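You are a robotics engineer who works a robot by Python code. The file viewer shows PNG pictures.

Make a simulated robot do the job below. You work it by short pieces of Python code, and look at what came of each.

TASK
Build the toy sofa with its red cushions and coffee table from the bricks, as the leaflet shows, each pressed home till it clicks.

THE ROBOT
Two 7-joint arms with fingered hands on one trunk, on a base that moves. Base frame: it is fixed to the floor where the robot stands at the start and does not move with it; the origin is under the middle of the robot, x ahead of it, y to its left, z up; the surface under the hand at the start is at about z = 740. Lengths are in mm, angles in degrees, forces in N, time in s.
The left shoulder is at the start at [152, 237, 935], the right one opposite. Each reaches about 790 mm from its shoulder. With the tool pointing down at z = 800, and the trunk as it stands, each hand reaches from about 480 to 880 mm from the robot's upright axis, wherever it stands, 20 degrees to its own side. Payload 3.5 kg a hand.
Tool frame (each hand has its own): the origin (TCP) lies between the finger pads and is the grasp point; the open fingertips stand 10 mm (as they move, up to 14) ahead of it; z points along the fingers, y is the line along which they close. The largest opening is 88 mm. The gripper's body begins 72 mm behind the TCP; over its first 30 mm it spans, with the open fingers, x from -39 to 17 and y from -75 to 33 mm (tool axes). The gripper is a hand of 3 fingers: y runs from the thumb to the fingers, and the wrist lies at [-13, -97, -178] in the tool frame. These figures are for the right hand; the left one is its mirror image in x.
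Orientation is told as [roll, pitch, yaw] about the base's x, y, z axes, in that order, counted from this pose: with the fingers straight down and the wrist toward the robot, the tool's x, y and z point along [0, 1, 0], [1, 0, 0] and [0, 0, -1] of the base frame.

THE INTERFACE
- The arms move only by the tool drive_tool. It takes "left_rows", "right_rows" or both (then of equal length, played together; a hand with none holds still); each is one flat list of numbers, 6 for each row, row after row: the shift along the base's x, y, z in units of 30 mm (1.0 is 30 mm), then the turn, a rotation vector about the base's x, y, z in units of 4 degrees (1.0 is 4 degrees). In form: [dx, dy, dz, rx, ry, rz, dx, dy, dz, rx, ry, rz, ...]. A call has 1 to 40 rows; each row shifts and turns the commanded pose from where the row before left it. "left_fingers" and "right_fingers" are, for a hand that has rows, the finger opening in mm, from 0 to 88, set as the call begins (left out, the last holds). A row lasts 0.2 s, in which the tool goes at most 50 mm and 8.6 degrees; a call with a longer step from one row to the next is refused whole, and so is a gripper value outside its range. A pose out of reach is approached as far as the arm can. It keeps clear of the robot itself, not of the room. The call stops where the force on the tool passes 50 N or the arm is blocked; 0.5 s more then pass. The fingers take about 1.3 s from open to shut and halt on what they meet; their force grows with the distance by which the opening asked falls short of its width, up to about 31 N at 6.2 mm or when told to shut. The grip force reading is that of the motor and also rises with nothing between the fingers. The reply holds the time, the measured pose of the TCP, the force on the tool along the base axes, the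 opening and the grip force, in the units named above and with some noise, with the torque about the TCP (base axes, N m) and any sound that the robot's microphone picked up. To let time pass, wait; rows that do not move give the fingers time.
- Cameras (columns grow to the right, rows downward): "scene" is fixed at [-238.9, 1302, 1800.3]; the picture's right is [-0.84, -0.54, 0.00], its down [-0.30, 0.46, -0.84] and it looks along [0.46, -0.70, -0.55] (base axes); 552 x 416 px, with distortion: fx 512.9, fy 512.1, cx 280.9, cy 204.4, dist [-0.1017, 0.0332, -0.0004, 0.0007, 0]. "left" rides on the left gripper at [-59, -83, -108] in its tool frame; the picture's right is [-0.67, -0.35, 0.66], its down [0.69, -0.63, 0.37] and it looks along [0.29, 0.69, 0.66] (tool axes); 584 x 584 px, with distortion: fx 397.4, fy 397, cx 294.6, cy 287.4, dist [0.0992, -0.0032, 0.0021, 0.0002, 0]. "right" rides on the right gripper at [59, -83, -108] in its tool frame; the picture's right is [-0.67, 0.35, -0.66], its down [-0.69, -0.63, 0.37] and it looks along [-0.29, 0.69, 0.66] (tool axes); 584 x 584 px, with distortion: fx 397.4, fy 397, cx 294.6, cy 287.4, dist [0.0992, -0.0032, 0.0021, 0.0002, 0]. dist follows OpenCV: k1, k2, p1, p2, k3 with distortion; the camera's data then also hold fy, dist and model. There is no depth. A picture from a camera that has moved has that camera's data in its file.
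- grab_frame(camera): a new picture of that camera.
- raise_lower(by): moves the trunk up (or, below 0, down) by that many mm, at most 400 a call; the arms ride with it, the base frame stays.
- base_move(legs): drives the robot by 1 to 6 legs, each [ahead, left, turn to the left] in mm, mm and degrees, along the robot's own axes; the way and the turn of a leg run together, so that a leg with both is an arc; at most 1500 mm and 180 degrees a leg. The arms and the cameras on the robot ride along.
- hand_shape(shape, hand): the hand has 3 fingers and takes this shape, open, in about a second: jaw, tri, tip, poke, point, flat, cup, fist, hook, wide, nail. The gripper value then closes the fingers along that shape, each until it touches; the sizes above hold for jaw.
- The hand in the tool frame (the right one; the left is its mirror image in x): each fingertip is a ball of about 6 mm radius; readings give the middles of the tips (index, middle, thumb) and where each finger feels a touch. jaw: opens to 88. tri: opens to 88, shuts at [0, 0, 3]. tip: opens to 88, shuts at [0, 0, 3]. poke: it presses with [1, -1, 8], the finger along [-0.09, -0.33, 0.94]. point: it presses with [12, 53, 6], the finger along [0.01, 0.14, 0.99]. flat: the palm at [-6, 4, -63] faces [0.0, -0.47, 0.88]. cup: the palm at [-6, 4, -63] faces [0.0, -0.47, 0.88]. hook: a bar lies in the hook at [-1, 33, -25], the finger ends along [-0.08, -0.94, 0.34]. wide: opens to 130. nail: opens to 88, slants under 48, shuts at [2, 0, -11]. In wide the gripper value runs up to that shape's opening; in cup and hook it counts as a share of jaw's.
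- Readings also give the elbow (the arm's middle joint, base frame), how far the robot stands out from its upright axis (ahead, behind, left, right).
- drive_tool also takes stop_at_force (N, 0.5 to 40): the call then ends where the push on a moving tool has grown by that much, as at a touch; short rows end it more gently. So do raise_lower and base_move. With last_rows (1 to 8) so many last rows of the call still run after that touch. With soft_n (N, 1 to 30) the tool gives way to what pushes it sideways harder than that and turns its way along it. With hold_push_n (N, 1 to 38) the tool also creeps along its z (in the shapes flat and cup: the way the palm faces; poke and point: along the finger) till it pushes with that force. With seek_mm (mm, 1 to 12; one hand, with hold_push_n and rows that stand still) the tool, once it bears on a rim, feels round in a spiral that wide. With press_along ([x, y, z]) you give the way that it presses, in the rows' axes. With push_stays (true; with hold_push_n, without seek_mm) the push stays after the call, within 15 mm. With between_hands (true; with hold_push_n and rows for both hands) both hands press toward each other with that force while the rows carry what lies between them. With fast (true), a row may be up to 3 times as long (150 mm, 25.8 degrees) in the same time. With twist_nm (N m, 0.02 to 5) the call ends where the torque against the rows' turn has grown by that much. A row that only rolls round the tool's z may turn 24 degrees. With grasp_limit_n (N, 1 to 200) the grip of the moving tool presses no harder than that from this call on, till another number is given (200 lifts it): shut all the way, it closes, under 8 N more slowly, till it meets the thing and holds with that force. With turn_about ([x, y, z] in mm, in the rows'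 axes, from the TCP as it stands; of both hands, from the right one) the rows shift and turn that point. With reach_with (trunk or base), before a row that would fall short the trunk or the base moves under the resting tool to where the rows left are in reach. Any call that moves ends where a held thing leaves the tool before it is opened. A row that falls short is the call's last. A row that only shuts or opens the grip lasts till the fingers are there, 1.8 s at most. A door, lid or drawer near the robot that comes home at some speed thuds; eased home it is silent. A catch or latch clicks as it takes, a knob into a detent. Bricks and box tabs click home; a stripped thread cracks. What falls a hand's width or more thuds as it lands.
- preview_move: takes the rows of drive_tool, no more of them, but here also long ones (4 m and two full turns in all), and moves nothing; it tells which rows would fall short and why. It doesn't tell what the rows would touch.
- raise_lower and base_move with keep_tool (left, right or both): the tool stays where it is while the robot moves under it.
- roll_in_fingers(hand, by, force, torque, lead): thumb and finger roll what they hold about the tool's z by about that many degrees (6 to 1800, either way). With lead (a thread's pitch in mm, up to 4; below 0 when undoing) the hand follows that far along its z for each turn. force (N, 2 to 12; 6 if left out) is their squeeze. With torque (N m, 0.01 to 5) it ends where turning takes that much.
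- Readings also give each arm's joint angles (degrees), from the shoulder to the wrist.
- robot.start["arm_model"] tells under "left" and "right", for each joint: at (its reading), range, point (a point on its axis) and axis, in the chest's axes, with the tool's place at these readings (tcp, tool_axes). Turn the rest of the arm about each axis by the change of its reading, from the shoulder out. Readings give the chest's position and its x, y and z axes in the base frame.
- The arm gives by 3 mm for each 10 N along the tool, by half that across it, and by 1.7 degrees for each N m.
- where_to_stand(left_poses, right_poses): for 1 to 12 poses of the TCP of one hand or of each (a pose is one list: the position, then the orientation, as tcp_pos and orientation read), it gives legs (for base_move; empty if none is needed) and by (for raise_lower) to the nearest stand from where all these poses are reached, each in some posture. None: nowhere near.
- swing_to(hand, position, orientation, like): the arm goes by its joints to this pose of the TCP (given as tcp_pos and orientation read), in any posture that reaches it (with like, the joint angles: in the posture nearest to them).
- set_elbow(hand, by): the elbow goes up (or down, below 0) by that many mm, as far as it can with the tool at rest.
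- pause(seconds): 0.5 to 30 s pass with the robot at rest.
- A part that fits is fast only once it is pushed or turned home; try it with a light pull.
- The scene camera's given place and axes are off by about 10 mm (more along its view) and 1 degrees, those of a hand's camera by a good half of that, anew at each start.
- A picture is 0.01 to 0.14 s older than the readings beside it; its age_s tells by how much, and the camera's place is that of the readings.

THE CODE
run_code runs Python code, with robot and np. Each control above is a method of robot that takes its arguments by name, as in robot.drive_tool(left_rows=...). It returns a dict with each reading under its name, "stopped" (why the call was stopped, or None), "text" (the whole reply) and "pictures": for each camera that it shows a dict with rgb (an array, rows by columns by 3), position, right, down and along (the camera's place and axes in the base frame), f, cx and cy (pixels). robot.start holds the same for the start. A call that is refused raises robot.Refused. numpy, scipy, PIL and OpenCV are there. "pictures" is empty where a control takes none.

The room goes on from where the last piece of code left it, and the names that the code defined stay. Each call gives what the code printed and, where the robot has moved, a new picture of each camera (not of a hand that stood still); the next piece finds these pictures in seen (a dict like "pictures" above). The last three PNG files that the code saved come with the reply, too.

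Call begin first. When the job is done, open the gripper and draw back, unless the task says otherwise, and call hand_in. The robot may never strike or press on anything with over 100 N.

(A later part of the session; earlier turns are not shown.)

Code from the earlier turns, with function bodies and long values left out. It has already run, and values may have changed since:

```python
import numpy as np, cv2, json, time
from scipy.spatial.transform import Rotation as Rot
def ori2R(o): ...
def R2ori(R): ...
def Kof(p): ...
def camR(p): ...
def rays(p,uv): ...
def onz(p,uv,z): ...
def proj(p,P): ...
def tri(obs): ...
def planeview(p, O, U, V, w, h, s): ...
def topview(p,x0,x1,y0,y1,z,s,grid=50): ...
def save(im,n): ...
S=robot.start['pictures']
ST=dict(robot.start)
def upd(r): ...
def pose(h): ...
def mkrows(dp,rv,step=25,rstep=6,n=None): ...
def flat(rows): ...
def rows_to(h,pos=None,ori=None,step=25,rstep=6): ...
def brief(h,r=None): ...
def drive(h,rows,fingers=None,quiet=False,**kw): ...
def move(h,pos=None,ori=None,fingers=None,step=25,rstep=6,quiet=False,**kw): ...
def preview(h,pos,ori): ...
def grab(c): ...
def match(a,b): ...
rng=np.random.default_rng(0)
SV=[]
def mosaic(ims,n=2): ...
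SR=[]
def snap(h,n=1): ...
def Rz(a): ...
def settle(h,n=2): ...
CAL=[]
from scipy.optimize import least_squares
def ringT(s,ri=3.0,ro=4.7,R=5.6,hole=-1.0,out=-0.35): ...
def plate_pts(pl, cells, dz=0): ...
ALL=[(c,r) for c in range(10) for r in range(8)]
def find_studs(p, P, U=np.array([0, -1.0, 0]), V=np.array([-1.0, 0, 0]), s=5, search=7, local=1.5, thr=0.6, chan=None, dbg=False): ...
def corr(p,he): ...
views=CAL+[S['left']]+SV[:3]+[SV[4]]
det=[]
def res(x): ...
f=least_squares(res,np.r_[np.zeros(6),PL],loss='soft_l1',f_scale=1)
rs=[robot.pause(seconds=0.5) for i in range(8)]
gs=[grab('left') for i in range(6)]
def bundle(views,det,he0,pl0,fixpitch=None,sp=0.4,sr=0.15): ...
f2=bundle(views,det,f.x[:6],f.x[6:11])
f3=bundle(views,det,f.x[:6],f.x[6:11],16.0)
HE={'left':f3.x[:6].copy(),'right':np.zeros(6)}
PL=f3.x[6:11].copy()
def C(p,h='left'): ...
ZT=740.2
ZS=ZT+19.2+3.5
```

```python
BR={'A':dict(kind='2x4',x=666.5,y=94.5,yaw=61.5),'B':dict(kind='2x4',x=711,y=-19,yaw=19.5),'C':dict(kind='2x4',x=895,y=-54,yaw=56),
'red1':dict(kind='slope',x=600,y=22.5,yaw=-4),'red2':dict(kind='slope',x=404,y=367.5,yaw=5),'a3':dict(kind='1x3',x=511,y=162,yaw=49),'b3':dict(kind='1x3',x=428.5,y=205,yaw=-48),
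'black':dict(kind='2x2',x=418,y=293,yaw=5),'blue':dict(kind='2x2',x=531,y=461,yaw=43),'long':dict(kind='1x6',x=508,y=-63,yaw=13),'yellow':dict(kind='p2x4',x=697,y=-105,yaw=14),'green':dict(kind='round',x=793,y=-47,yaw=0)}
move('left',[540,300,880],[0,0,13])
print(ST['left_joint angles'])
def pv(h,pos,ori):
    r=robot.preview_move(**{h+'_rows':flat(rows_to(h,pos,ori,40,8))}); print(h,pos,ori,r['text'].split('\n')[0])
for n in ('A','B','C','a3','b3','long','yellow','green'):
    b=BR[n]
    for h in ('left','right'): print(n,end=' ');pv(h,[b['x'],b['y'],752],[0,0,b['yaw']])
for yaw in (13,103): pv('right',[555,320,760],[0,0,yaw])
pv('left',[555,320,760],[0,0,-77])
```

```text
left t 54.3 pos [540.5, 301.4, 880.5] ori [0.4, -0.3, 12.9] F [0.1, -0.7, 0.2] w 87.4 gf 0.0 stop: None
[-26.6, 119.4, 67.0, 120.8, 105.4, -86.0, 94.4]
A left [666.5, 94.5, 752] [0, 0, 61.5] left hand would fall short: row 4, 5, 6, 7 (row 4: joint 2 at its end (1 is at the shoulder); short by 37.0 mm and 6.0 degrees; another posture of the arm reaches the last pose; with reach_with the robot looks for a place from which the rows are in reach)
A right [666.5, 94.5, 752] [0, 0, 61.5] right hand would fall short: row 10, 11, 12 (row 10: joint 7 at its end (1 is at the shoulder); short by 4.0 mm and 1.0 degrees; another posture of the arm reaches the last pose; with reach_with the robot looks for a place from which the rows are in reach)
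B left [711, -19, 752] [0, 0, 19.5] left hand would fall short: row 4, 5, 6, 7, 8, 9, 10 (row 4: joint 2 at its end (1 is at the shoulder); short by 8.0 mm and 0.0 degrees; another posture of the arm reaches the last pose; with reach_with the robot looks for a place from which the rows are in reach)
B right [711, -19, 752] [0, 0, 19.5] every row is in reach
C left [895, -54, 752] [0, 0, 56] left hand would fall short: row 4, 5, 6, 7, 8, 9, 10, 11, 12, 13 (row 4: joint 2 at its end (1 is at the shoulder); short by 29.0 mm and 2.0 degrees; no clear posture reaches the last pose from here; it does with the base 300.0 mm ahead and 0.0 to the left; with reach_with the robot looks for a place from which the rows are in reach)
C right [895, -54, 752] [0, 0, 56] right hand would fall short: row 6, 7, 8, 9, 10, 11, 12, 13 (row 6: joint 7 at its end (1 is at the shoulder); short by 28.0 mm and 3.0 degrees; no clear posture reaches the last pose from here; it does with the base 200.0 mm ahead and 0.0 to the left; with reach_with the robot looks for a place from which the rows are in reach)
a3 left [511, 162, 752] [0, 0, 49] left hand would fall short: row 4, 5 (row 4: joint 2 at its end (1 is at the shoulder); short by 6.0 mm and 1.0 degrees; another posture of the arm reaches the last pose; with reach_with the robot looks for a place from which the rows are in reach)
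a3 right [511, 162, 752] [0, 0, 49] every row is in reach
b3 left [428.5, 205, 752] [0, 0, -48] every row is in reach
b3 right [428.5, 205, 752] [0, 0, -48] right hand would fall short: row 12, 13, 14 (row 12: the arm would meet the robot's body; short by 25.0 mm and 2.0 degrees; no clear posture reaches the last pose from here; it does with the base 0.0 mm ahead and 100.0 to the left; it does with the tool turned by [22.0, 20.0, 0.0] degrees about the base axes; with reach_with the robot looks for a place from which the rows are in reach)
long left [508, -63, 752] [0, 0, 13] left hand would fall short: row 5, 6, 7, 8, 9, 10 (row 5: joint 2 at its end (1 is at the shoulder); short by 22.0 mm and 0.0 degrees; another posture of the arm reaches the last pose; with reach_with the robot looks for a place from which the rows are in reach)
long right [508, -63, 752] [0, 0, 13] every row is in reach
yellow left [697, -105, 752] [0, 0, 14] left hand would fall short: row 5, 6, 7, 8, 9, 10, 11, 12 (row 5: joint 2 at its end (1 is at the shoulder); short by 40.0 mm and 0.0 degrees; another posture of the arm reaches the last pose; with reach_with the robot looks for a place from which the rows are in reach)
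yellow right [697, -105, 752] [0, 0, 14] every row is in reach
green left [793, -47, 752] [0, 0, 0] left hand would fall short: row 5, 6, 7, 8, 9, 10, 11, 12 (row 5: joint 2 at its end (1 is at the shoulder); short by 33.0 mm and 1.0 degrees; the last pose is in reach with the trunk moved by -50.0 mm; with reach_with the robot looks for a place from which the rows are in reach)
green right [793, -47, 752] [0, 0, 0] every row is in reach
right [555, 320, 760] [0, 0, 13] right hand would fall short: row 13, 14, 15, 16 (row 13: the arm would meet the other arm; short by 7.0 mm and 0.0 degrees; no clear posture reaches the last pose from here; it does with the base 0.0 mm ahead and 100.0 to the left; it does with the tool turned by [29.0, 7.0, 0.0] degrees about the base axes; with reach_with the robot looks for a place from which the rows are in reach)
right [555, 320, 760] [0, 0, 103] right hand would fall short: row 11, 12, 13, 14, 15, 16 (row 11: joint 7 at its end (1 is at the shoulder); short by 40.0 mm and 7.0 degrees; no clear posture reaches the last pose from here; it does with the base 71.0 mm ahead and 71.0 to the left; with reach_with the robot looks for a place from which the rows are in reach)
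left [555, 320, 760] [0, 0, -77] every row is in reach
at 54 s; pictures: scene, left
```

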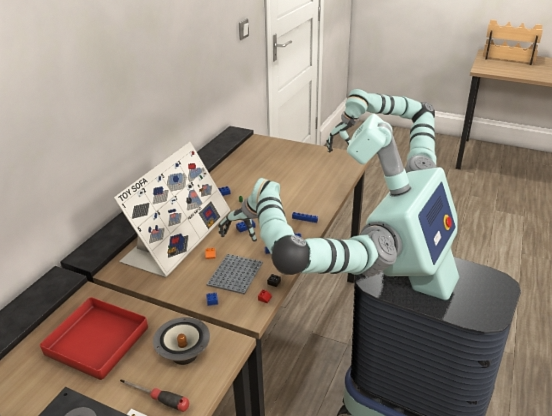

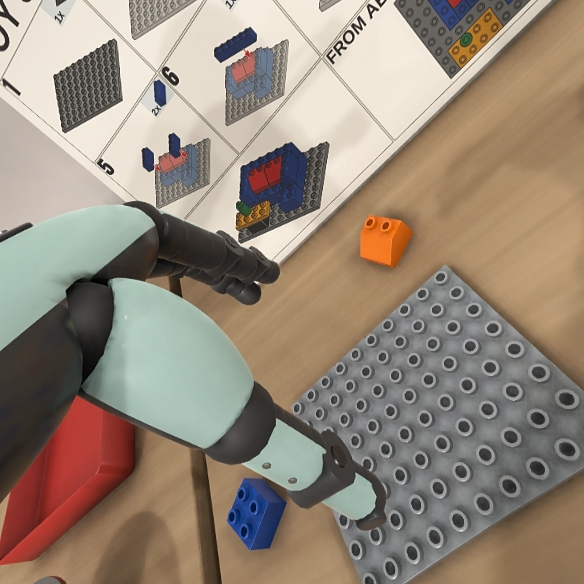

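```python
AM=robot.start['arm_model']
def fk_chest(h,q,full=False):
    m=AM[h];R=np.eye(3);t=np.zeros(3);pts=[];axs=[]
    for i in range(7):
        a=np.array(m['axis'][i]);a=a/np.linalg.norm(a);p=np.array(m['point'][i])
        pts.append(R@p+t);axs.append(R@a)
        Ri=Rot.from_rotvec(a*np.radians(q[i]-m['at'][i])).as_matrix()
        t=R@(p-Ri@p)+t;R=R@Ri
    P=R@np.array(m['tcp'])+t;Rt=R@np.array(m['tool_axes']).T
    if full: return P,Rt,np.array(pts),np.array(axs)
    return P,Rt
def chest(): return np.array(ST['chest position']),np.array(ST['chest axes']).T
def fk(h,q,ch=None):
    c,A=ch or chest();P,R,pts,ax=fk_chest(h,q,True);return c+A@P,A@R,c+pts@A.T,ax@A.T
for h in ('left','right'):
    P,R,pts,ax=fk(h,ST[h+'_joint angles']);print(P,R2ori(R),ST[h+'_tcp_pos'],ST[h+'_orientation'],pts[3],ST[h+'_elbow'])
def ik(h,pos,R,q0,ch=None,it=80):
    rg=np.array(AM[h]['range']);mid=rg.mean(1);half=(rg[:,1]-rg[:,0])/2
    q=np.array(q0,float)
    for k in range(it):
        P,Rt,pts,ax=fk(h,q,ch)
        e=np.r_[(np.array(pos)-P)/300,Rot.from_matrix(R@Rt.T).as_rotvec()]
        J=np.vstack([np.cross(ax,P-pts).T/300,ax.T])
        Ji=J.T@np.linalg.inv(J@J.T+1e-3*np.eye(6))
        g=-((q-mid)/half)**5*0.3*(k<it-10)
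        dq=Ji@e+(np.eye(7)-Ji@J)@g
        dq*=min(1,0.3/np.abs(dq).max())
        q=np.clip(q+np.degrees(dq),rg[:,0],rg[:,1])
    return q,np.linalg.norm(e[:3])*300+np.degrees(np.linalg.norm(e[3:])),np.minimum(q-rg[:,0],rg[:,1]-q).min(),pts[3]
def iks(h,pos,ori,n=14,ch=None,show=True):
    rg=np.array(AM[h]['range']);out=[];R=ori2R(ori)
    for i in range(n):
        q,e,m,el=ik(h,pos,R,rng.uniform(rg[:,0],rg[:,1]),ch,60)
        if e<1.5 and not any(np.abs(q-o[0]).max()<25 for o in out): out.append((q,m,el))
    out.sort(key=lambda o:-o[1])
    if show:
        print(h,pos,ori)
        for q,m,el in out[:4]: print('   ',np.round(q),round(m),np.round(el))
    return out
t0=time.time()
for pos,yaw in (([555,320,760],13),([555,320,760],-77),([666,94,752],61),([711,-19,752],19)):
    iks('left',pos,[0,0,yaw],24)
print(time.time()-t0)
```

```text
[535.62 299.69 883.85] [ 0.4  -0.48 12.88] [540.5, 301.4, 880.5] [0.4, -0.3, 12.9] [ 234.4   492.55 1060.68] [236.2, 490.2, 1056.5]
[ 474.72 -280.02  943.56] [ 0.03 14.68  0.01] [480.6, -279.4, 941.0] [0.0, 15.0, -0.1] [ 247.76 -501.89 1056.2 ] [248.7, -501.9, 1056.1]
left [555, 320, 760] [0, 0, 13]
    [-24. 127.  37. 121.  79. -57. 100.] 20 [ 262.  474. 1070.]
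    [  88.   98.  -67.  128. -144.   77. -125.] 16 [262. 512. 997.]
    [ -17.  131.   28.  121. -130.   52. -106.] 16 [ 264.  462. 1087.]
    [  82.  -18.   61.  128.   11. -132.    3.] 5 [365.  95. 771.]
left [555, 320, 760] [0, 0, -77]
    [ 62.  88. -35.  97. -82.  81.  99.] 47 [275. 513. 936.]
    [ 52.  78. -15.  96. 138. -95. -24.] 26 [278. 506. 882.]
    [133.  11. 126.  97.  47. 130. -19.] 21 [ 444.  164. 1027.]
    [ 69.  91. -44.  97. 146. -77. -38.] 18 [275. 512. 953.]
left [666, 94, 752] [0, 0, 61]
    [ 133.   33. -114.   76. -122.  102.  -84.] 33 [ 447.  225. 1043.]
    [ 130.   33. -110.   76.  120. -105.  161.] 11 [ 450.  231. 1034.]
    [ 101.   31.  -60.   75.  155.  158. -135.] 6 [456. 257. 897.]
    [  84.  -20.   22.   75.  -13. -135.  104.] 3 [362.  69. 792.]
left [711, -19, 752] [0, 0, 19]
    [ 112.   24.  -75.   63.   83. -101.  116.] 47 [459. 203. 938.]
    [ 130.   23. -109.   63. -121.   77. -109.] 38 [ 449.  178. 1019.]
    [  89.   -3.  -10.   62.   26. -119.   89.] 20 [407. 122. 814.]
    [  92.    6.  -27.   62.  143.  121. -162.] 10 [429. 157. 833.]
6.015004634857178
at 54 s; pictures: none, as the robot has not moved
```

```python
for pos,yaw in (([520,300,960],13),([555,320,760],13),([555,320,760],-77),([666,94,752],61),([711,-19,752],19),([511,162,752],49),([428,205,752],-48),([404,367,752],-85),([418,293,752],5),([531,461,752],-47),([600,22,752],-94)):
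    q,e,m,el=ik('left',pos,ori2R([0,0,yaw]),[100,80,-70,110,100,-85,70]);print(pos,yaw,np.round(q),round(e,1),round(m),np.round(el))
q,e,m,el=ik('left',[520,300,980],ori2R([0,0,13]),[100,80,-70,110,100,-85,70])
move('left',[520,300,980],[0,0,13])
r=upd(robot.swing_to(hand='left',position=[520,300,980],orientation=[0,0,13],like=[float(x) for x in q]));brief('left');print(ST['left_joint angles'],ST['left_elbow'])
for n in ('A','B','a3','b3','long','yellow','green'):
    b=BR[n];print(n,end=' ');pv('left',[b['x'],b['y'],752],[0,0,b['yaw']])
```

```text
[520, 300, 960] 13 [ 118.  101.  -59.  123.  123. -110.  100.] 0.0 21 [ 251.  502. 1047.]
[555, 320, 760] 13 [ 79.  97. -57. 127.  80. -79.  98.] 0.0 17 [261. 514. 987.]
[555, 320, 760] -77 [ 51.  75. -11.  96. 137. -99. -21.] 0.0 27 [280. 502. 868.]
[666, 94, 752] 61 [ 130.   33. -110.   76.  120. -106.  161.] 0.0 11 [ 450.  231. 1034.]
[711, -19, 752] 19 [ 109.   23.  -70.   63.   80. -104.  115.] 0.0 46 [459. 202. 926.]
[511, 162, 752] 49 [ 146.   52. -124.  127.  108.  -93.  172.] 7.0 0 [ 401.  316. 1113.]
[428, 205, 752] -48 [ 53. 103. -33. 144.  91. -49.  37.] 13.5 0 [225. 524. 992.]
[404, 367, 752] -85 [ 108.  122. -102.  121.  157.  -70.  -65.] 0.0 7 [ 145.  523. 1029.]
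[418, 293, 752] 5 [ 57. 124. -45. 144.  66. -59. 107.] 109.2 0 [ 164.  501. 1080.]
[531, 461, 752] -47 [ 85. 111. -81.  94. 157. -55. -50.] 0.0 7 [ 203.  522. 1022.]
[600, 22, 752] -94 [ 87.  38. -41.  83. 119. -96. -10.] 0.0 45 [432. 320. 849.]
left t 56.5 pos [521.0, 300.9, 979.4] ori [0.0, 0.3, 12.8] F [-0.9, -0.3, -0.8] w 87.4 gf 0.0 stop: None
left t 60.1 pos [521.6, 300.1, 980.2] ori [0.1, 0.2, 13.2] F [0.1, 0.2, 0.1] w 87.4 gf 0.1 stop: None
[116.4, 99.2, -53.4, 121.2, 127.7, -116.5, 102.1] [259.8, 501.5, 1048.6]
A left [666.5, 94.5, 752] [0, 0, 61.5] every row is in reach
B left [711, -19, 752] [0, 0, 19.5] every row is in reach
a3 left [511, 162, 752] [0, 0, 49] every row is in reach
b3 left [428.5, 205, 752] [0, 0, -48] left hand would fall short: row 8 (row 8: joint 4 at its end (1 is at the shoulder); short by 23.0 mm and 5.0 degrees; another posture of the arm reaches the last pose; with reach_with the robot looks for a place from which the rows are in reach)
long left [508, -63, 752] [0, 0, 13] every row is in reach
yellow left [697, -105, 752] [0, 0, 14] every row is in reach
green left [793, -47, 752] [0, 0, 0] left hand would fall short: row 13 (row 13: the arm is stretched; short by 8.0 mm and 0.0 degrees; the last pose is in reach with the trunk moved by -50.0 mm; with reach_with the robot looks for a place from which the rows are in reach)
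at 60 s; pictures: scene, left
```

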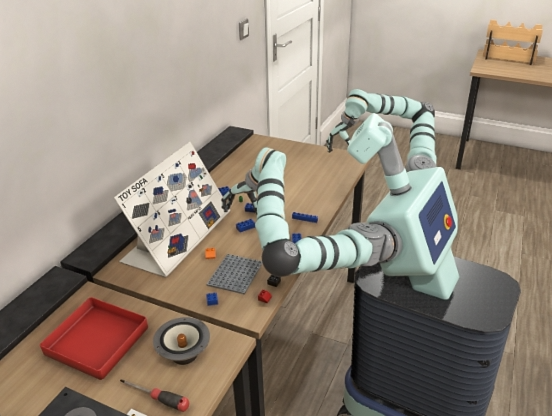

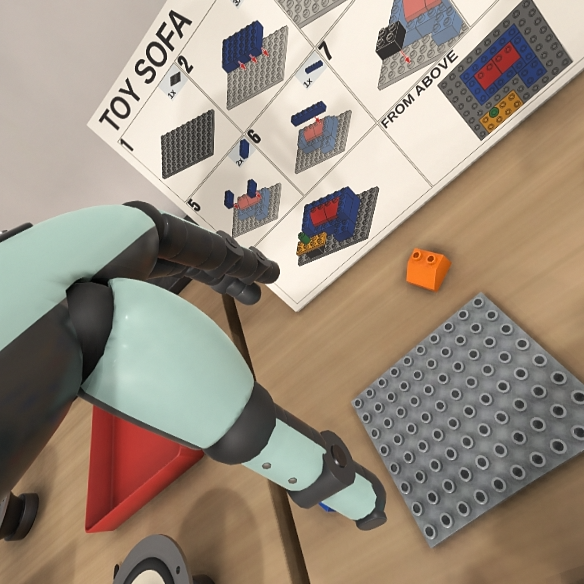

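```python
SH=3.5
KD={'2x4':(4,2,19.2),'2x2':(2,2,19.2),'1x3':(3,1,19.2),'1x6':(6,1,19.2),'p2x4':(4,2,6.4),'slope':(2,2,19.2),'round':(1,1,19.2),'base':(8,10,6.4),'2x3':(3,2,19.2)}
def studs(kind):
    a,b,h=KD[kind]
    if kind=='slope': return np.array([[8,-8,h+SH],[8,8,h+SH]],float)
    return np.array([[(i-(a-1)/2)*16,(j-(b-1)/2)*16,h+SH] for i in range(a) for j in range(b)],float)
LIP=3.4
def faces(kind):
    a,b,h=KD[kind];X=a*8-0.15;Y=b*8-0.15
    prof=[(-X,0),(X,0),(X,h),(-X,h)] if kind!='slope' else [(-X,0),(X,0),(X,h),(0,h),(-X,LIP)]
    n=len(prof);V=[(x,-Y,z) for x,z in prof]+[(x,Y,z) for x,z in prof]
    F=[list(range(n)),list(range(2*n-1,n-1,-1))]+[[i,i+n,(i+1)%n+n,(i+1)%n] for i in range(n)]
    return np.array(V,float),F
def vis_edges(kind,T,cam):
    V,F=faces(kind);W=V@T[0].T+T[1];c=W.mean(0);E={}
    for f in F:
        n=np.cross(W[f[1]]-W[f[0]],W[f[2]]-W[f[1]]);n*=np.sign(n@(W[f[0]]-c));v=n@(cam-W[f[0]])>0
        for i in range(len(f)): E.setdefault(tuple(sorted((f[i],f[(i+1)%len(f)]))),[]).append(v)
    return [(V[a],V[b],sum(v)) for (a,b),v in E.items() if any(v)]
def Tof(b,z=None): return (Rz(b['yaw']),np.array([b['x'],b['y'],b.get('z',ZT) if z is None else z],float))
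def overlay(p,objs,zoom=4,pad=25,box=None):
    segs=[]
    for kind,T in objs:
        if kind!='round':
            for a,b,k in vis_edges(kind,T,p['position']): segs.append(proj(p,np.linspace(a,b,8)@T[0].T+T[1]))
        th=np.linspace(0,2*np.pi,25);circ=np.c_[np.cos(th),np.sin(th),0*th]
        if kind=='round':
            for z in (0,19.2): segs.append(proj(p,(7.9*circ+[0,0,z])@T[0].T+T[1]))
        for s in studs(kind): segs.append(proj(p,(s+4.75*circ)@T[0].T+T[1]))
    A=np.vstack(segs)
    if box is None: box=[int(max(0,A[:,0].min()-pad)),int(max(0,A[:,1].min()-pad)),int(min(584,A[:,0].max()+pad)),int(min(584,A[:,1].max()+pad))]
    im=p['rgb'][box[1]:box[3],box[0]:box[2]]
    im=(255*(im/255.)**0.75).astype(np.uint8)
    im=cv2.resize(im,None,fx=zoom,fy=zoom,interpolation=cv2.INTER_CUBIC)
    for s in segs:
        q=((s-box[:2]+.5)*zoom-.5)*16
        cv2.polylines(im,[np.round(q).astype(np.int32)],False,(0,255,0),1,cv2.LINE_AA,4)
    return im
def hcat(ims):
    H=max(i.shape[0] for i in ims);return np.hstack([np.pad(i,((0,H-i.shape[0]),(0,4),(0,0))) for i in ims])
def det_obj(p,kind,T,sel=None,**kw):
    Sx=studs(kind) if sel is None else sel
    idx,px,ss=find_studs(p,Sx@T[0].T+T[1],U=-T[0][:,1],V=-T[0][:,0],**kw)
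    return Sx[idx],px,ss
def fit_flat(ps,b,freez=False,sel=None,verbose=True,**kw):
    b=dict(b);b.setdefault('z',ZT)
    for it in range(2):
        k2=dict(kw)
        if it: k2['search']=1;k2['local']=1.0
        D=[det_obj(p,b['kind'],Tof(b),sel,**k2) for p in ps]
        def res(x):
            return np.concatenate([(proj(p,d[0]@Rz(x[2]).T+[x[0],x[1],x[3]])-d[1]).ravel() for p,d in zip(ps,D) if len(d[0])]+[[(x[3]-b['z'])*(0.01 if freez else 100),(x[2]-b['yaw'])*0.01]])
        f=least_squares(res,[b['x'],b['y'],b['yaw'],b['z']],loss='soft_l1',f_scale=0.5)
        b.update(x=float(f.x[0]),y=float(f.x[1]),yaw=float(f.x[2]),z=float(f.x[3]))
    if verbose: print(b['kind'],'x %.2f y %.2f yaw %.2f z %.2f'%(b['x'],b['y'],b['yaw'],b['z']),'n',[len(d[0]) for d in D],'rms %.2f'%np.std(f.fun[:-2]))
    return b
def look(h='left'): return C(snap(h))
BASE=dict(kind='base',x=PL[0],y=PL[1],yaw=PL[3],z=ZT)
p=look();fit_flat([p],BASE);fit_flat([p],BASE,True)
b=BR['A']
move('left',[b['x'],b['y'],900],[0,0,b['yaw']]);p0=look()
move('left',[b['x'],b['y'],800],[0,0,b['yaw']]);settle('left');p=look()
fit_flat([p0],b);fit_flat([p],b,True);b=fit_flat([p],b)
save(hcat([overlay(q,[(b['kind'],Tof(b))]) for q in (p0,p)]),'a.png');print(ST['left_joint angles'])
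```

```text
base x 548.69 y 322.16 yaw 13.17 z 740.20 n [77] rms 0.21
base x 548.35 y 321.78 yaw 13.17 z 741.57 n [77] rms 0.05
left t 62.8 pos [664.3, 93.6, 899.0] ori [0.0, -0.1, 61.2] F [0.2, 0.0, -0.4] w 87.4 gf 0.0 stop: None
left t 64.8 pos [669.2, 95.2, 801.2] ori [0.2, 0.0, 61.5] F [0.2, 0.1, 0.1] w 87.4 gf 0.0 stop: None
2x4 x 666.04 y 94.83 yaw 62.15 z 740.20 n [8] rms 0.05
numpy/_core/_methods.py:222: RuntimeWarning: Degrees of freedom <= 0 for slice
  ret = _var(a, axis=axis, dtype=dtype, out=out, ddof=ddof,
numpy/_core/_methods.py:180: RuntimeWarning: invalid value encountered in divide
  arrmean = um.true_divide(arrmean, div, out=arrmean,
numpy/_core/_methods.py:214: RuntimeWarning: invalid value encountered in scalar divide
  ret = ret.dtype.type(ret / rcount)
2x4 x 666.50 y 94.50 yaw 61.50 z 740.20 n [0] rms nan
2x4 x 666.50 y 94.50 yaw 61.50 z 740.20 n [0] rms nan
[129.9, 37.4, -99.3, 76.6, 123.4, -120.3, 165.8]
at 65 s; pictures: scene, left, a.png
```

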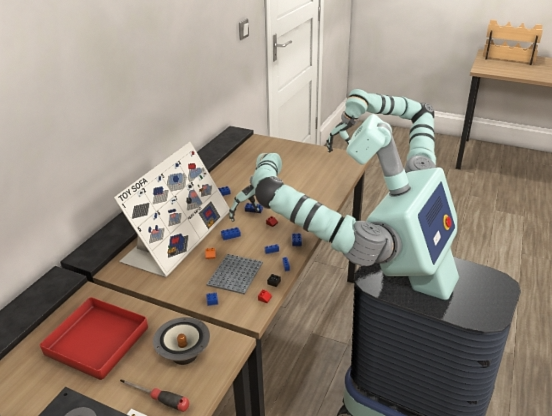

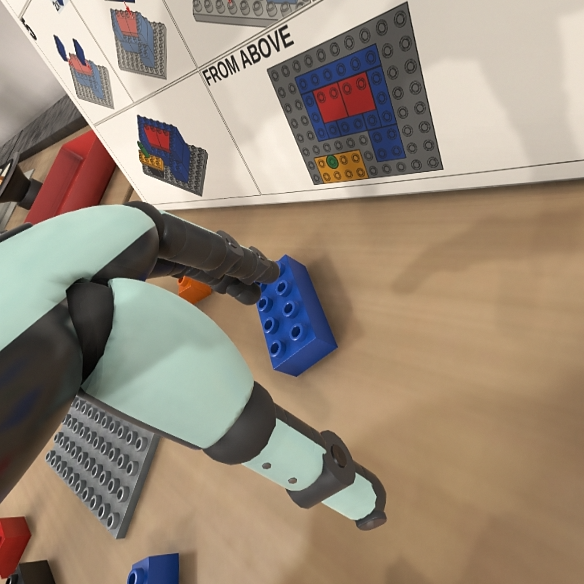

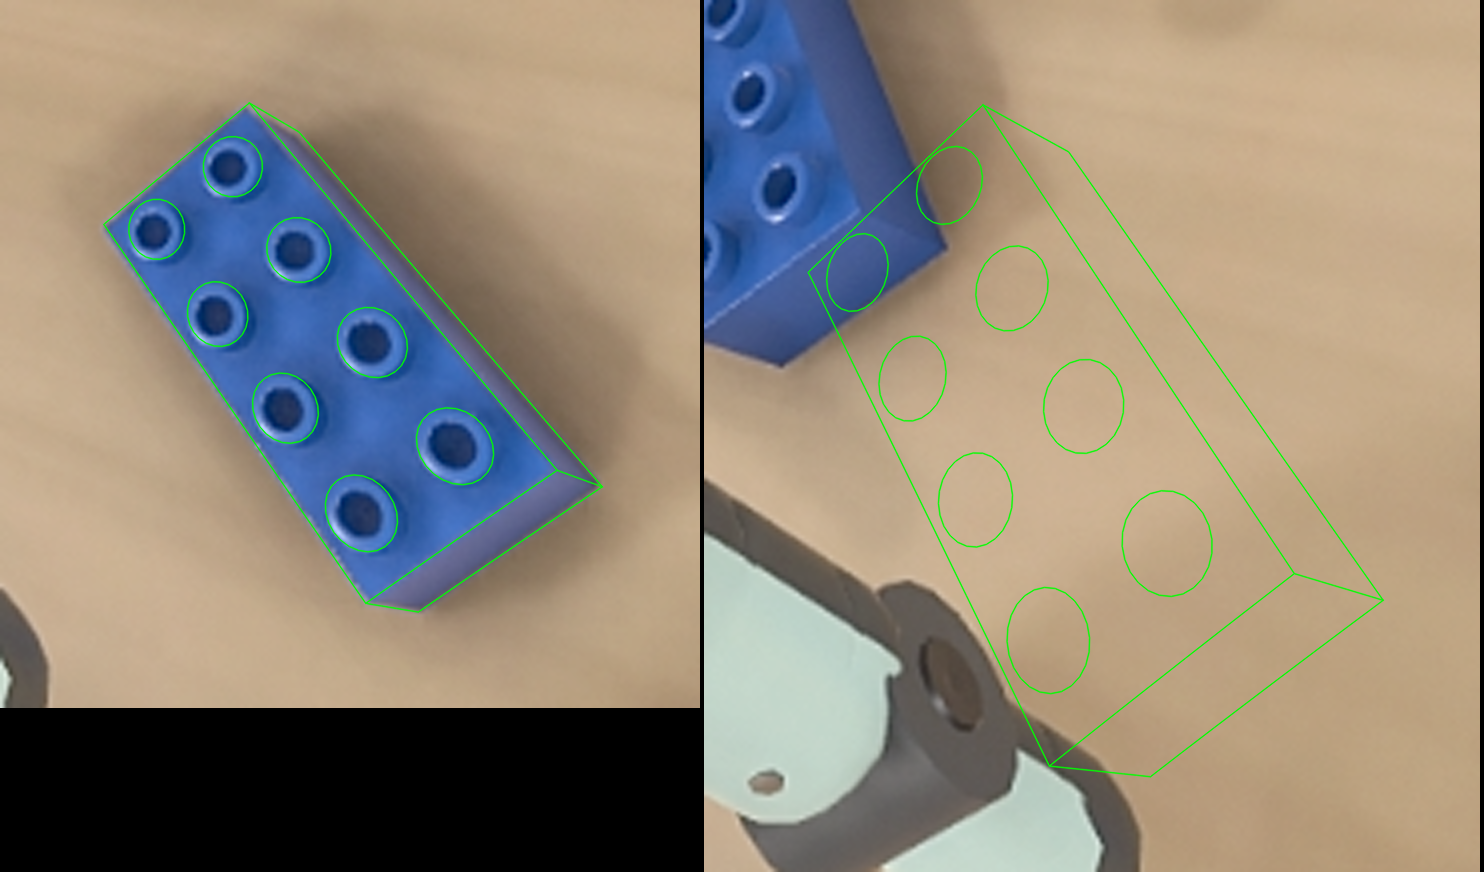

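```python
sc2=seen['scene']
save(hcat([cv2.resize(s['rgb'][150:320,180:340],None,fx=4,fy=4,interpolation=cv2.INTER_CUBIC) for s in (S['scene'],sc2)]),'a.png')
print(p['position'],p0['position'],seen['left']['position'],p['age_s'])
save(hcat([p0['rgb'],p['rgb']]),'b.png')
save(hcat([topview(q,560,800,-60,260,ZS,2) for q in (p0,p)]),'c.png')
print(proj(sc2,[[669,95,801],[666,95,760]]))
print(ST['text'])
```

```text
[681.7  -10.75 908.36] [ 675.58  -11.35 1008.08] [680.8  -7.3 909. ] 0.027
[[250.99 207.99]
 [252.04 217.8 ]]
t: 65.2
left_tcp_pos: [669.2, 95.1, 801.3]
left_orientation: [0.2, 0.0, 61.5]
left_force: [-0.1, -0.5, 0.4]
left_mean force: [-0.18, 0.11, -0.11]
left_torque: [0.0, 0.02, -0.02]
left_grip_width: 87.4
left_gripper_force: 0.0
left_shape: jaw
left_fingertips: [[-5.2, 49.5, 2.1], [9.4, 51.2, 3.3], [0.1, -49.8, 1.8]]
left_joint angles: [129.9, 37.4, -99.3, 76.6, 123.4, -120.3, 165.8]
left_elbow: [446.0, 251.3, 1038.1]
right_tcp_pos: [481.2, -280.0, 939.9]
right_orientation: [0.1, 15.0, -0.1]
right_force: [-0.9, -0.5, 0.0]
right_mean force: [-0.02, -0.03, -0.29]
right_torque: [-0.03, 0.0, 0.0]
right_grip_width: 87.8
right_gripper_force: 0.1
right_shape: jaw
right_fingertips: [[4.5, 49.0, 2.1], [-9.2, 49.8, 2.9], [0.2, -49.8, 0.6]]
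right_joint angles: [127.9, 101.2, -70.0, 122.8, -112.8, 111.4, -163.7]
right_elbow: [251.5, -502.8, 1051.7]
left joints allow a turn about the tool's z of: [190.0, -30.0]
trunk travel left (down, up): [-50.0, 405.0]
robot x, y, heading: [-2.7, -3.7, -0.1]
stands out: [705.0, 247.0, 321.0, 572.0]
chest position: [100.8, -0.6, 945.7]
chest axes: [[0.907, 0.0005, -0.4211], [0.0, 1.0, 0.0011], [0.4211, -0.001, 0.907]]
at 65 s; pictures: a.png, b.png, c.png
```

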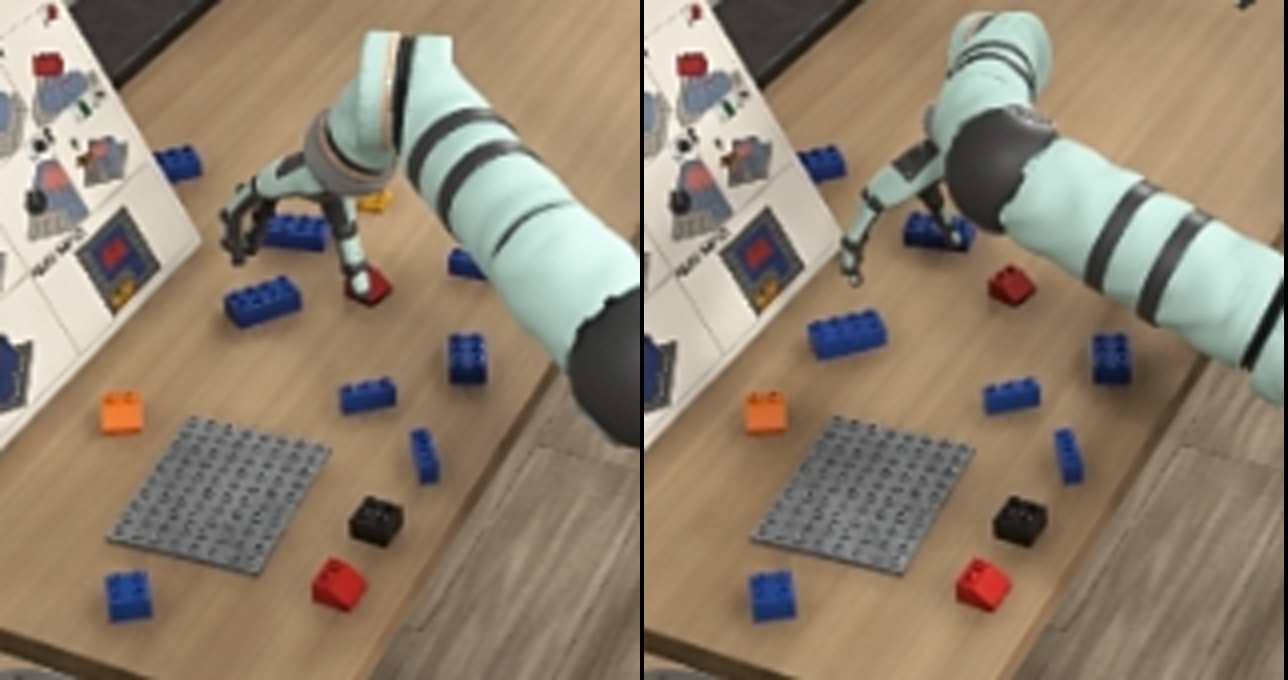

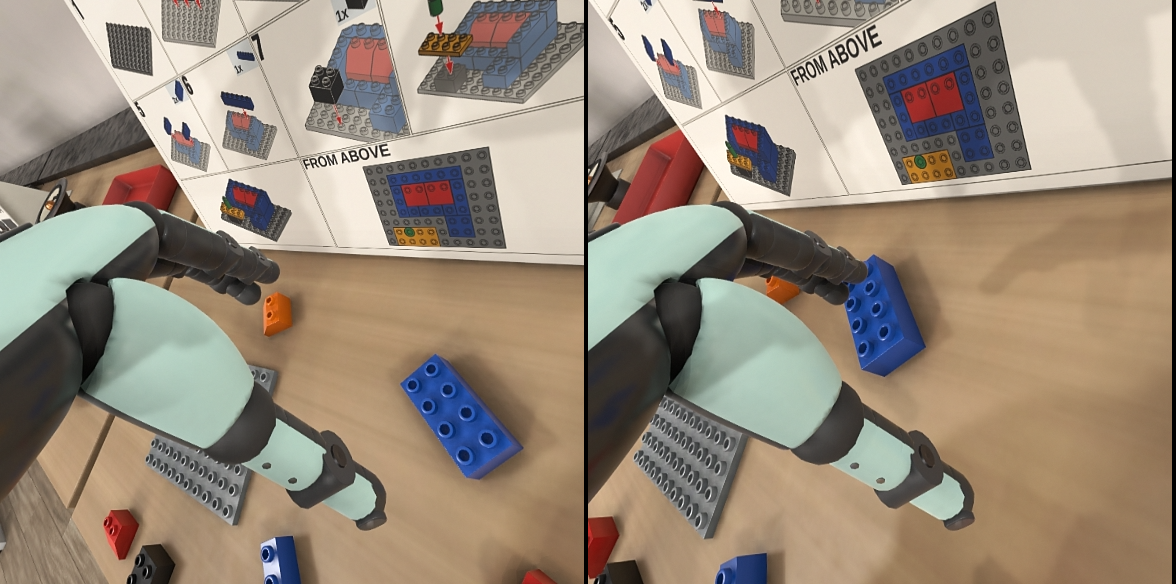

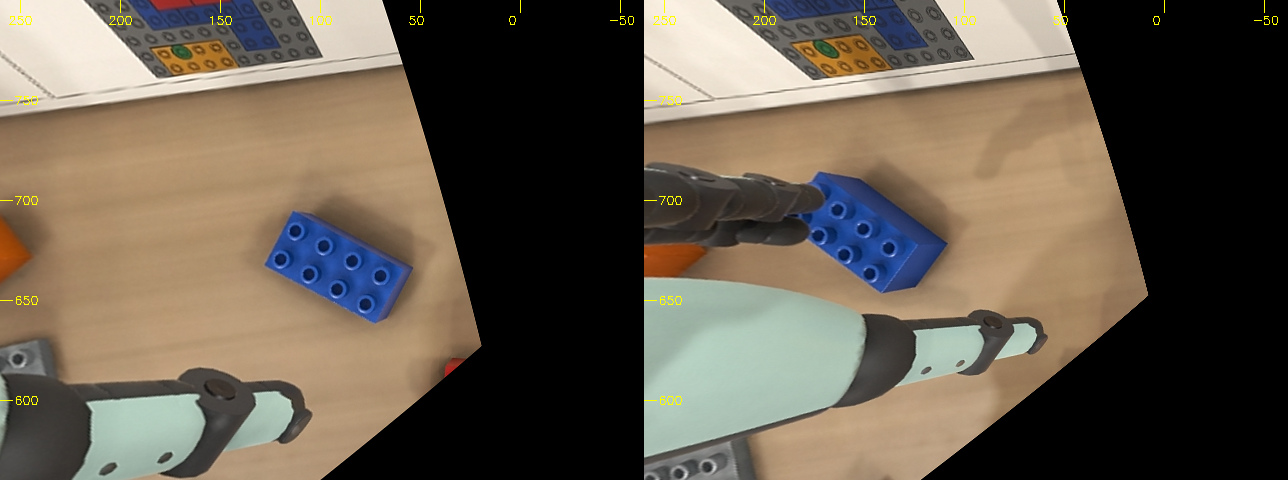

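```python
BR['A'].update(x=686,y=161,yaw=54)
for z in (825,850,875):
    move('left',[669,95,z],None,step=10);print(ST['left_joint angles'],ST['left_elbow'])
p=look();b=fit_flat([p],BR['A']);BR['A']=b
move('left',[b['x']-15,b['y'],875],[0,0,b['yaw']],step=15);print(ST['left_joint angles'],ST['left_elbow'])
p1=look();b=fit_flat([p1],b);BR['A']=b
save(hcat([overlay(q,[(b['kind'],Tof(b))]) for q in (p,p1)]),'a.png')
```

```text
left t 66.3 pos [667.0, 95.7, 824.8] ori [0.2, 0.0, 61.5] F [-1.2, 0.7, -0.2] w 87.4 gf 0.1 stop: None
[132.5, 38.1, -99.4, 76.2, 126.3, -122.2, 165.3] [443.2, 252.4, 1052.2]
left t 67.2 pos [670.1, 94.9, 849.6] ori [0.2, 0.0, 61.5] F [0.3, 0.1, 1.0] w 87.4 gf 0.0 stop: None
[135.0, 38.1, -99.3, 74.2, 129.1, -124.2, 164.0] [439.0, 244.8, 1067.2]
left t 68.3 pos [669.5, 93.6, 874.1] ori [0.2, 0.0, 61.5] F [-0.6, 0.1, -0.2] w 87.4 gf 0.0 stop: None
[137.7, 38.1, -99.6, 72.7, 132.2, -126.3, 163.2] [432.9, 243.4, 1077.6]
2x4 x 683.57 y 161.79 yaw 53.56 z 740.20 n [8] rms 0.06
left t 69.7 pos [667.8, 161.8, 875.7] ori [-0.2, 0.0, 53.7] F [-0.4, -0.7, 0.4] w 87.4 gf 0.1 stop: None
[133.9, 52.8, -94.6, 86.3, 121.7, -122.2, 153.5] [422.8, 322.3, 1069.6]
2x4 x 684.97 y 162.50 yaw 53.52 z 740.20 n [8] rms 0.06
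at 70 s; pictures: scene, left, a.png
```

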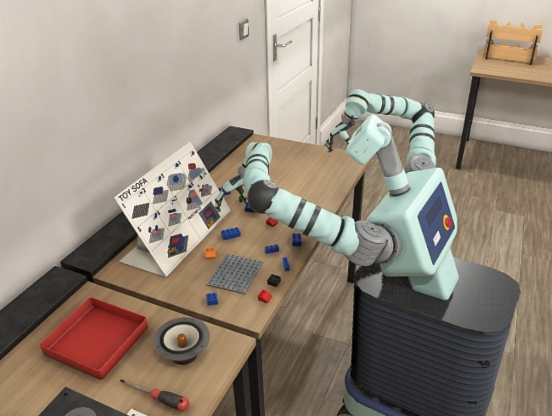

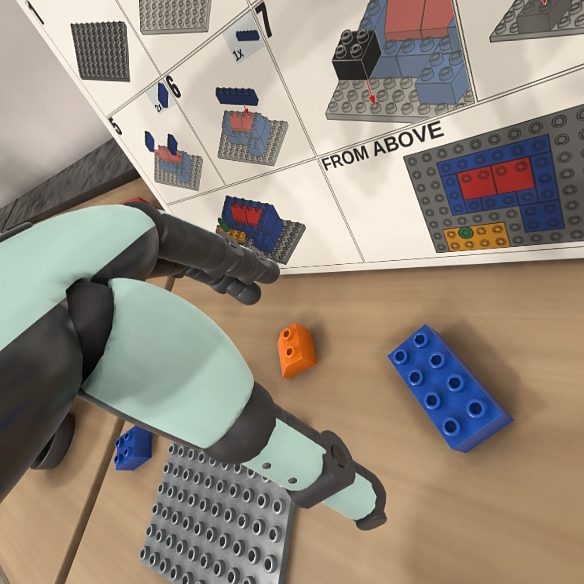

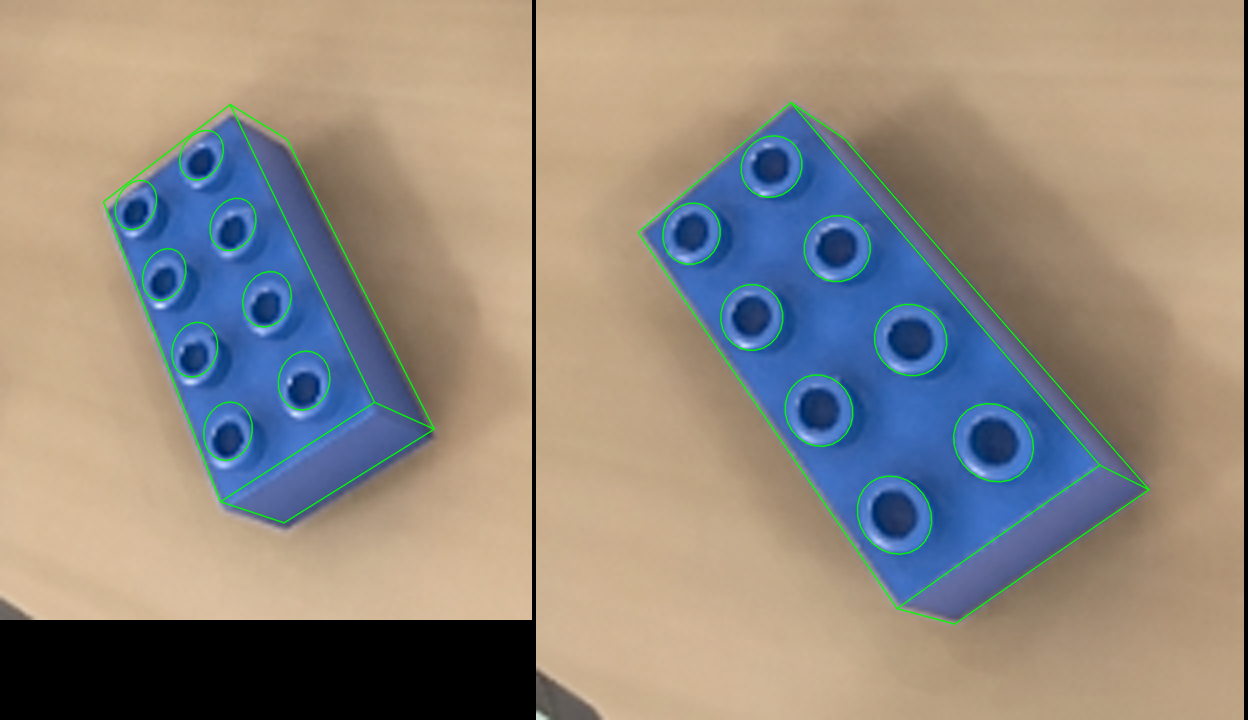

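```python
move('left',[620,162,875],None,step=15)
FT={};pics={}
def shape(s,h='left'):
    r=upd(robot.hand_shape(shape=s,hand=h));return r
def fingers(w,h='left',n=1,**kw): return drive(h,[[0]*6]*n,fingers=w,quiet=True,**kw)
for s,ws in (('tri',(64,48,32,16)),('tip',(48,32,16)),('nail',(64,44,32,16,0)),('wide',(130,110,96)),('jaw',(76,64,48,32,16,0))):
    shape(s)
    for w in ws:
        fingers(w,n=3);FT[s,w]=ST['left_fingertips'];print(s,w,ST['left_grip_width'],ST['left_fingertips']);pics[s,w]=snap('left')
fingers(88,n=3)
save(mosaic([pics[k]['rgb'][150:550,100:500] for k in (('jaw',64),('jaw',32),('jaw',0),('tri',32),('tip',32),('nail',32),('nail',0),('wide',96),('tip',48))],3),'a.png')
```

```text
left t 71.0 pos [620.4, 163.2, 875.5] ori [-0.2, -0.1, 53.8] F [0.2, 0.8, 0.0] w 87.4 gf 0.1 stop: None
tri 64 65.9 [[-6.6, 38.3, 3.0], [6.6, 37.4, 3.2], [0.2, -38.7, 2.8]]
tri 48 48.9 [[-6.8, 30.0, 3.0], [7.0, 29.9, 3.3], [0.1, -31.3, 3.8]]
tri 32 30.3 [[-7.2, 22.8, 3.7], [7.3, 22.0, 3.1], [0.1, -23.3, 3.3]]
tri 16 14.7 [[-6.9, 13.6, 4.5], [6.8, 14.4, 3.1], [0.0, -13.8, 3.3]]
tip 48 47.2 [[-0.3, 29.7, 2.8], [8.1, -2.4, -39.2], [-0.1, -30.9, 2.2]]
tip 32 28.8 [[-0.5, 21.6, 3.0], [6.8, -3.4, -38.2], [-0.2, -21.7, 3.3]]
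tip 16 14.9 [[-0.1, 14.5, 2.7], [6.8, -3.4, -38.2], [-0.1, -15.1, 2.7]]
nail 64 63.1 [[0.0, 38.4, -2.6], [6.4, -2.8, -40.7], [0.0, -38.8, -1.9]]
nail 44 43.9 [[-0.4, 28.6, -11.6], [6.4, -2.8, -40.7], [-0.1, -28.1, -11.0]]
nail 32 31.4 [[-0.7, 22.6, -10.4], [8.8, -2.6, -39.6], [-1.7, -22.0, -10.4]]
nail 16 16.4 [[-1.6, 14.2, -10.4], [8.8, -2.6, -39.6], [-1.9, -14.8, -11.6]]
nail 0 0.2 [[-4.6, 1.3, -10.9], [7.4, -3.3, -42.1], [-2.1, -5.1, -11.3]]
wide 130 129.9 [[-5.6, 70.2, -12.2], [9.0, 70.2, -11.0], [0.2, -71.3, -13.4]]
wide 110 110.9 [[-4.7, 59.6, -3.9], [9.6, 61.6, -3.7], [0.2, -61.2, -4.5]]
wide 96 92.7 [[-5.5, 50.0, 2.7], [9.3, 54.4, 0.4], [0.1, -53.8, -0.9]]
jaw 76 73.9 [[-5.1, 44.3, 3.3], [8.8, 44.1, 2.8], [-0.4, -44.4, 2.1]]
jaw 64 63.0 [[-5.2, 37.1, 3.6], [8.9, 37.1, 3.3], [-0.4, -39.1, 2.3]]
jaw 48 46.9 [[-5.0, 29.1, 2.4], [9.4, 29.9, 2.7], [-0.3, -30.9, 1.8]]
jaw 32 31.2 [[-5.3, 21.7, 2.8], [8.7, 22.0, 2.8], [-0.2, -22.2, 2.1]]
jaw 16 14.6 [[-4.8, 13.3, 3.4], [9.4, 14.0, 3.7], [0.1, -13.8, 1.7]]
jaw 0 0.1 [[-5.1, -2.5, 2.0], [8.7, 1.0, 1.9], [1.8, 1.5, 0.1]]
at 110 s; pictures: scene, left, a.png
```

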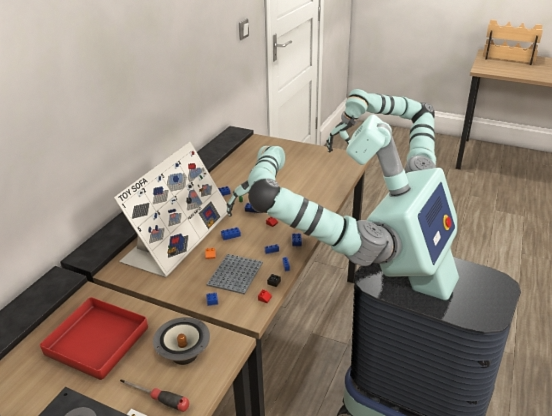

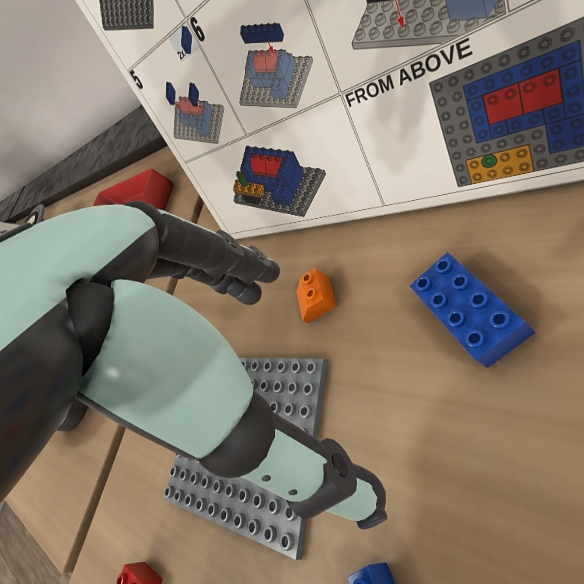

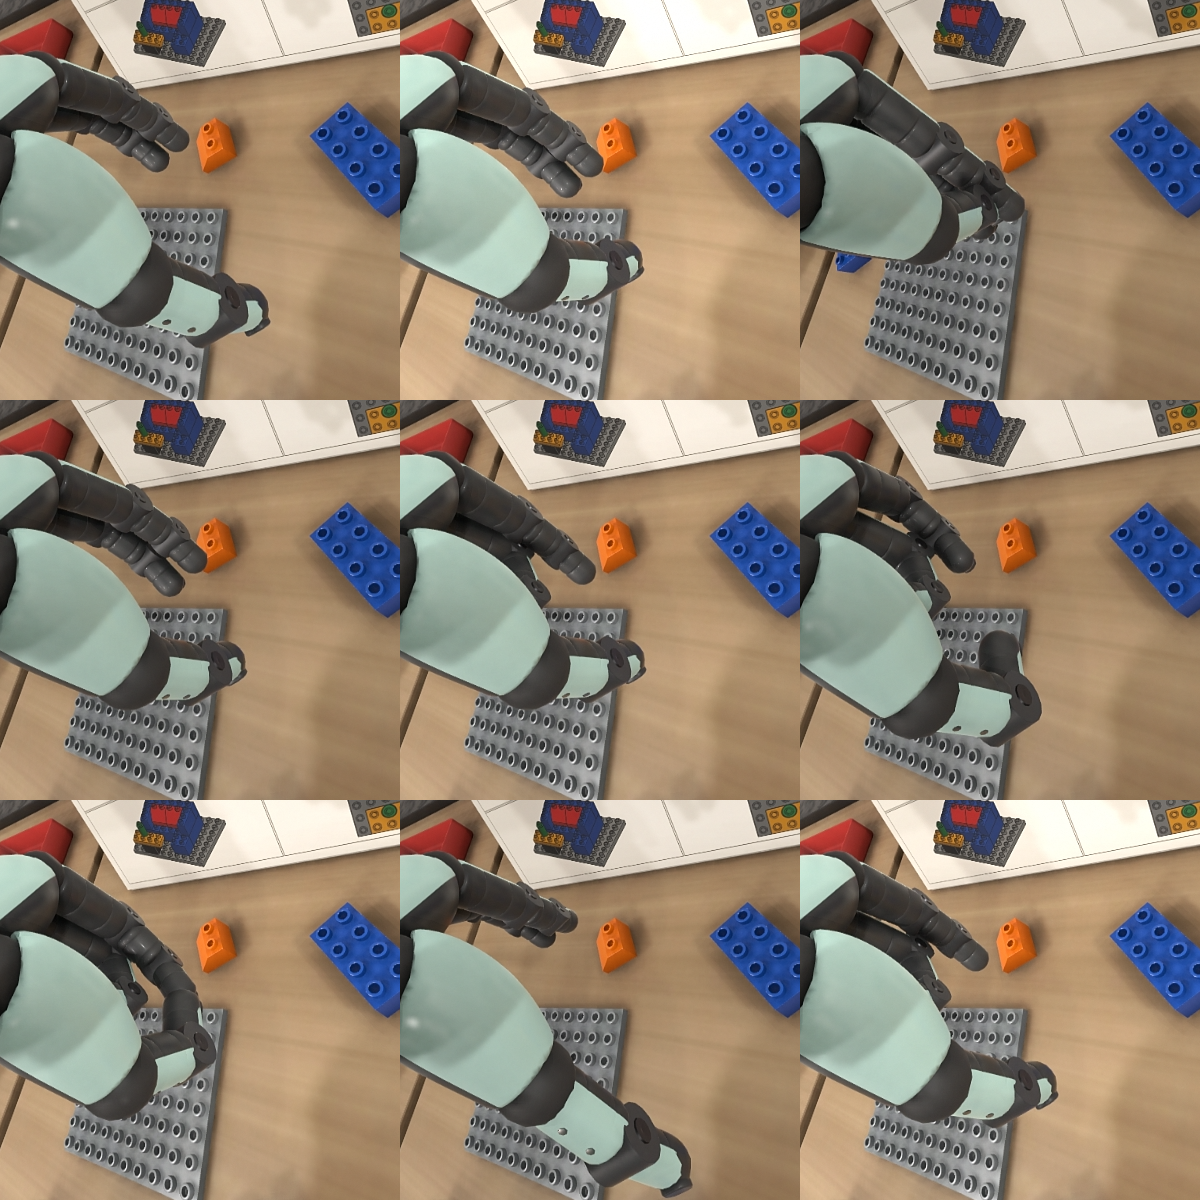

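```python
shape('tri')
def rel(h,d=(0,0,0),rv=(0,0,0),step=10,rstep=4,n=None,quiet=True,fingers=None,**kw):
    return drive(h,mkrows(d,rv,step,rstep,n),fingers=fingers,quiet=quiet,**kw)
def intool(p,T): return (p['R'].T@T[0], p['R'].T@(T[1]-p['tcp']))
def hover(name,z,dyaw=0,off=(0,0),h='left',fit=True,step=12,**kw):
    b=BR[name];pos=np.array([b['x'],b['y'],z])+Rz(b['yaw'])@np.array([off[0],off[1],0])
    move(h,pos,[0,0,b['yaw']+dyaw],step=step,quiet=True);settle(h);p=look(h)
    if fit: BR[name]=b=fit_flat([p],b,**kw)
    print('  tcp',p['tcp'],ST[h+'_orientation'],'brick-tcp',np.array([b['x'],b['y']])-p['tcp'][:2],'q',ST[h+'_joint angles'])
    return p
p=hover('A',850);p1=hover('A',790)
b=BR['A'];save(hcat([overlay(q,[(b['kind'],Tof(b))]) for q in (p,p1)]),'a.png')
```

```text
2x4 x 684.91 y 162.21 yaw 53.57 z 740.20 n [8] rms 0.07
  tcp [685.  162.7 849.7] [0.2, 0.0, 53.4] brick-tcp [-0.09 -0.49] q [128.4, 50.5, -92.5, 82.2, 116.2, -119.7, 150.3]
2x4 x 683.94 y 162.96 yaw 53.61 z 740.20 n [8] rms 0.08
  tcp [684.5 162.7 790.7] [0.2, 0.0, 53.4] brick-tcp [-0.56  0.26] q [122.6, 49.2, -93.5, 84.0, 109.4, -114.3, 151.8]
at 116 s; pictures: scene, left, a.png
```

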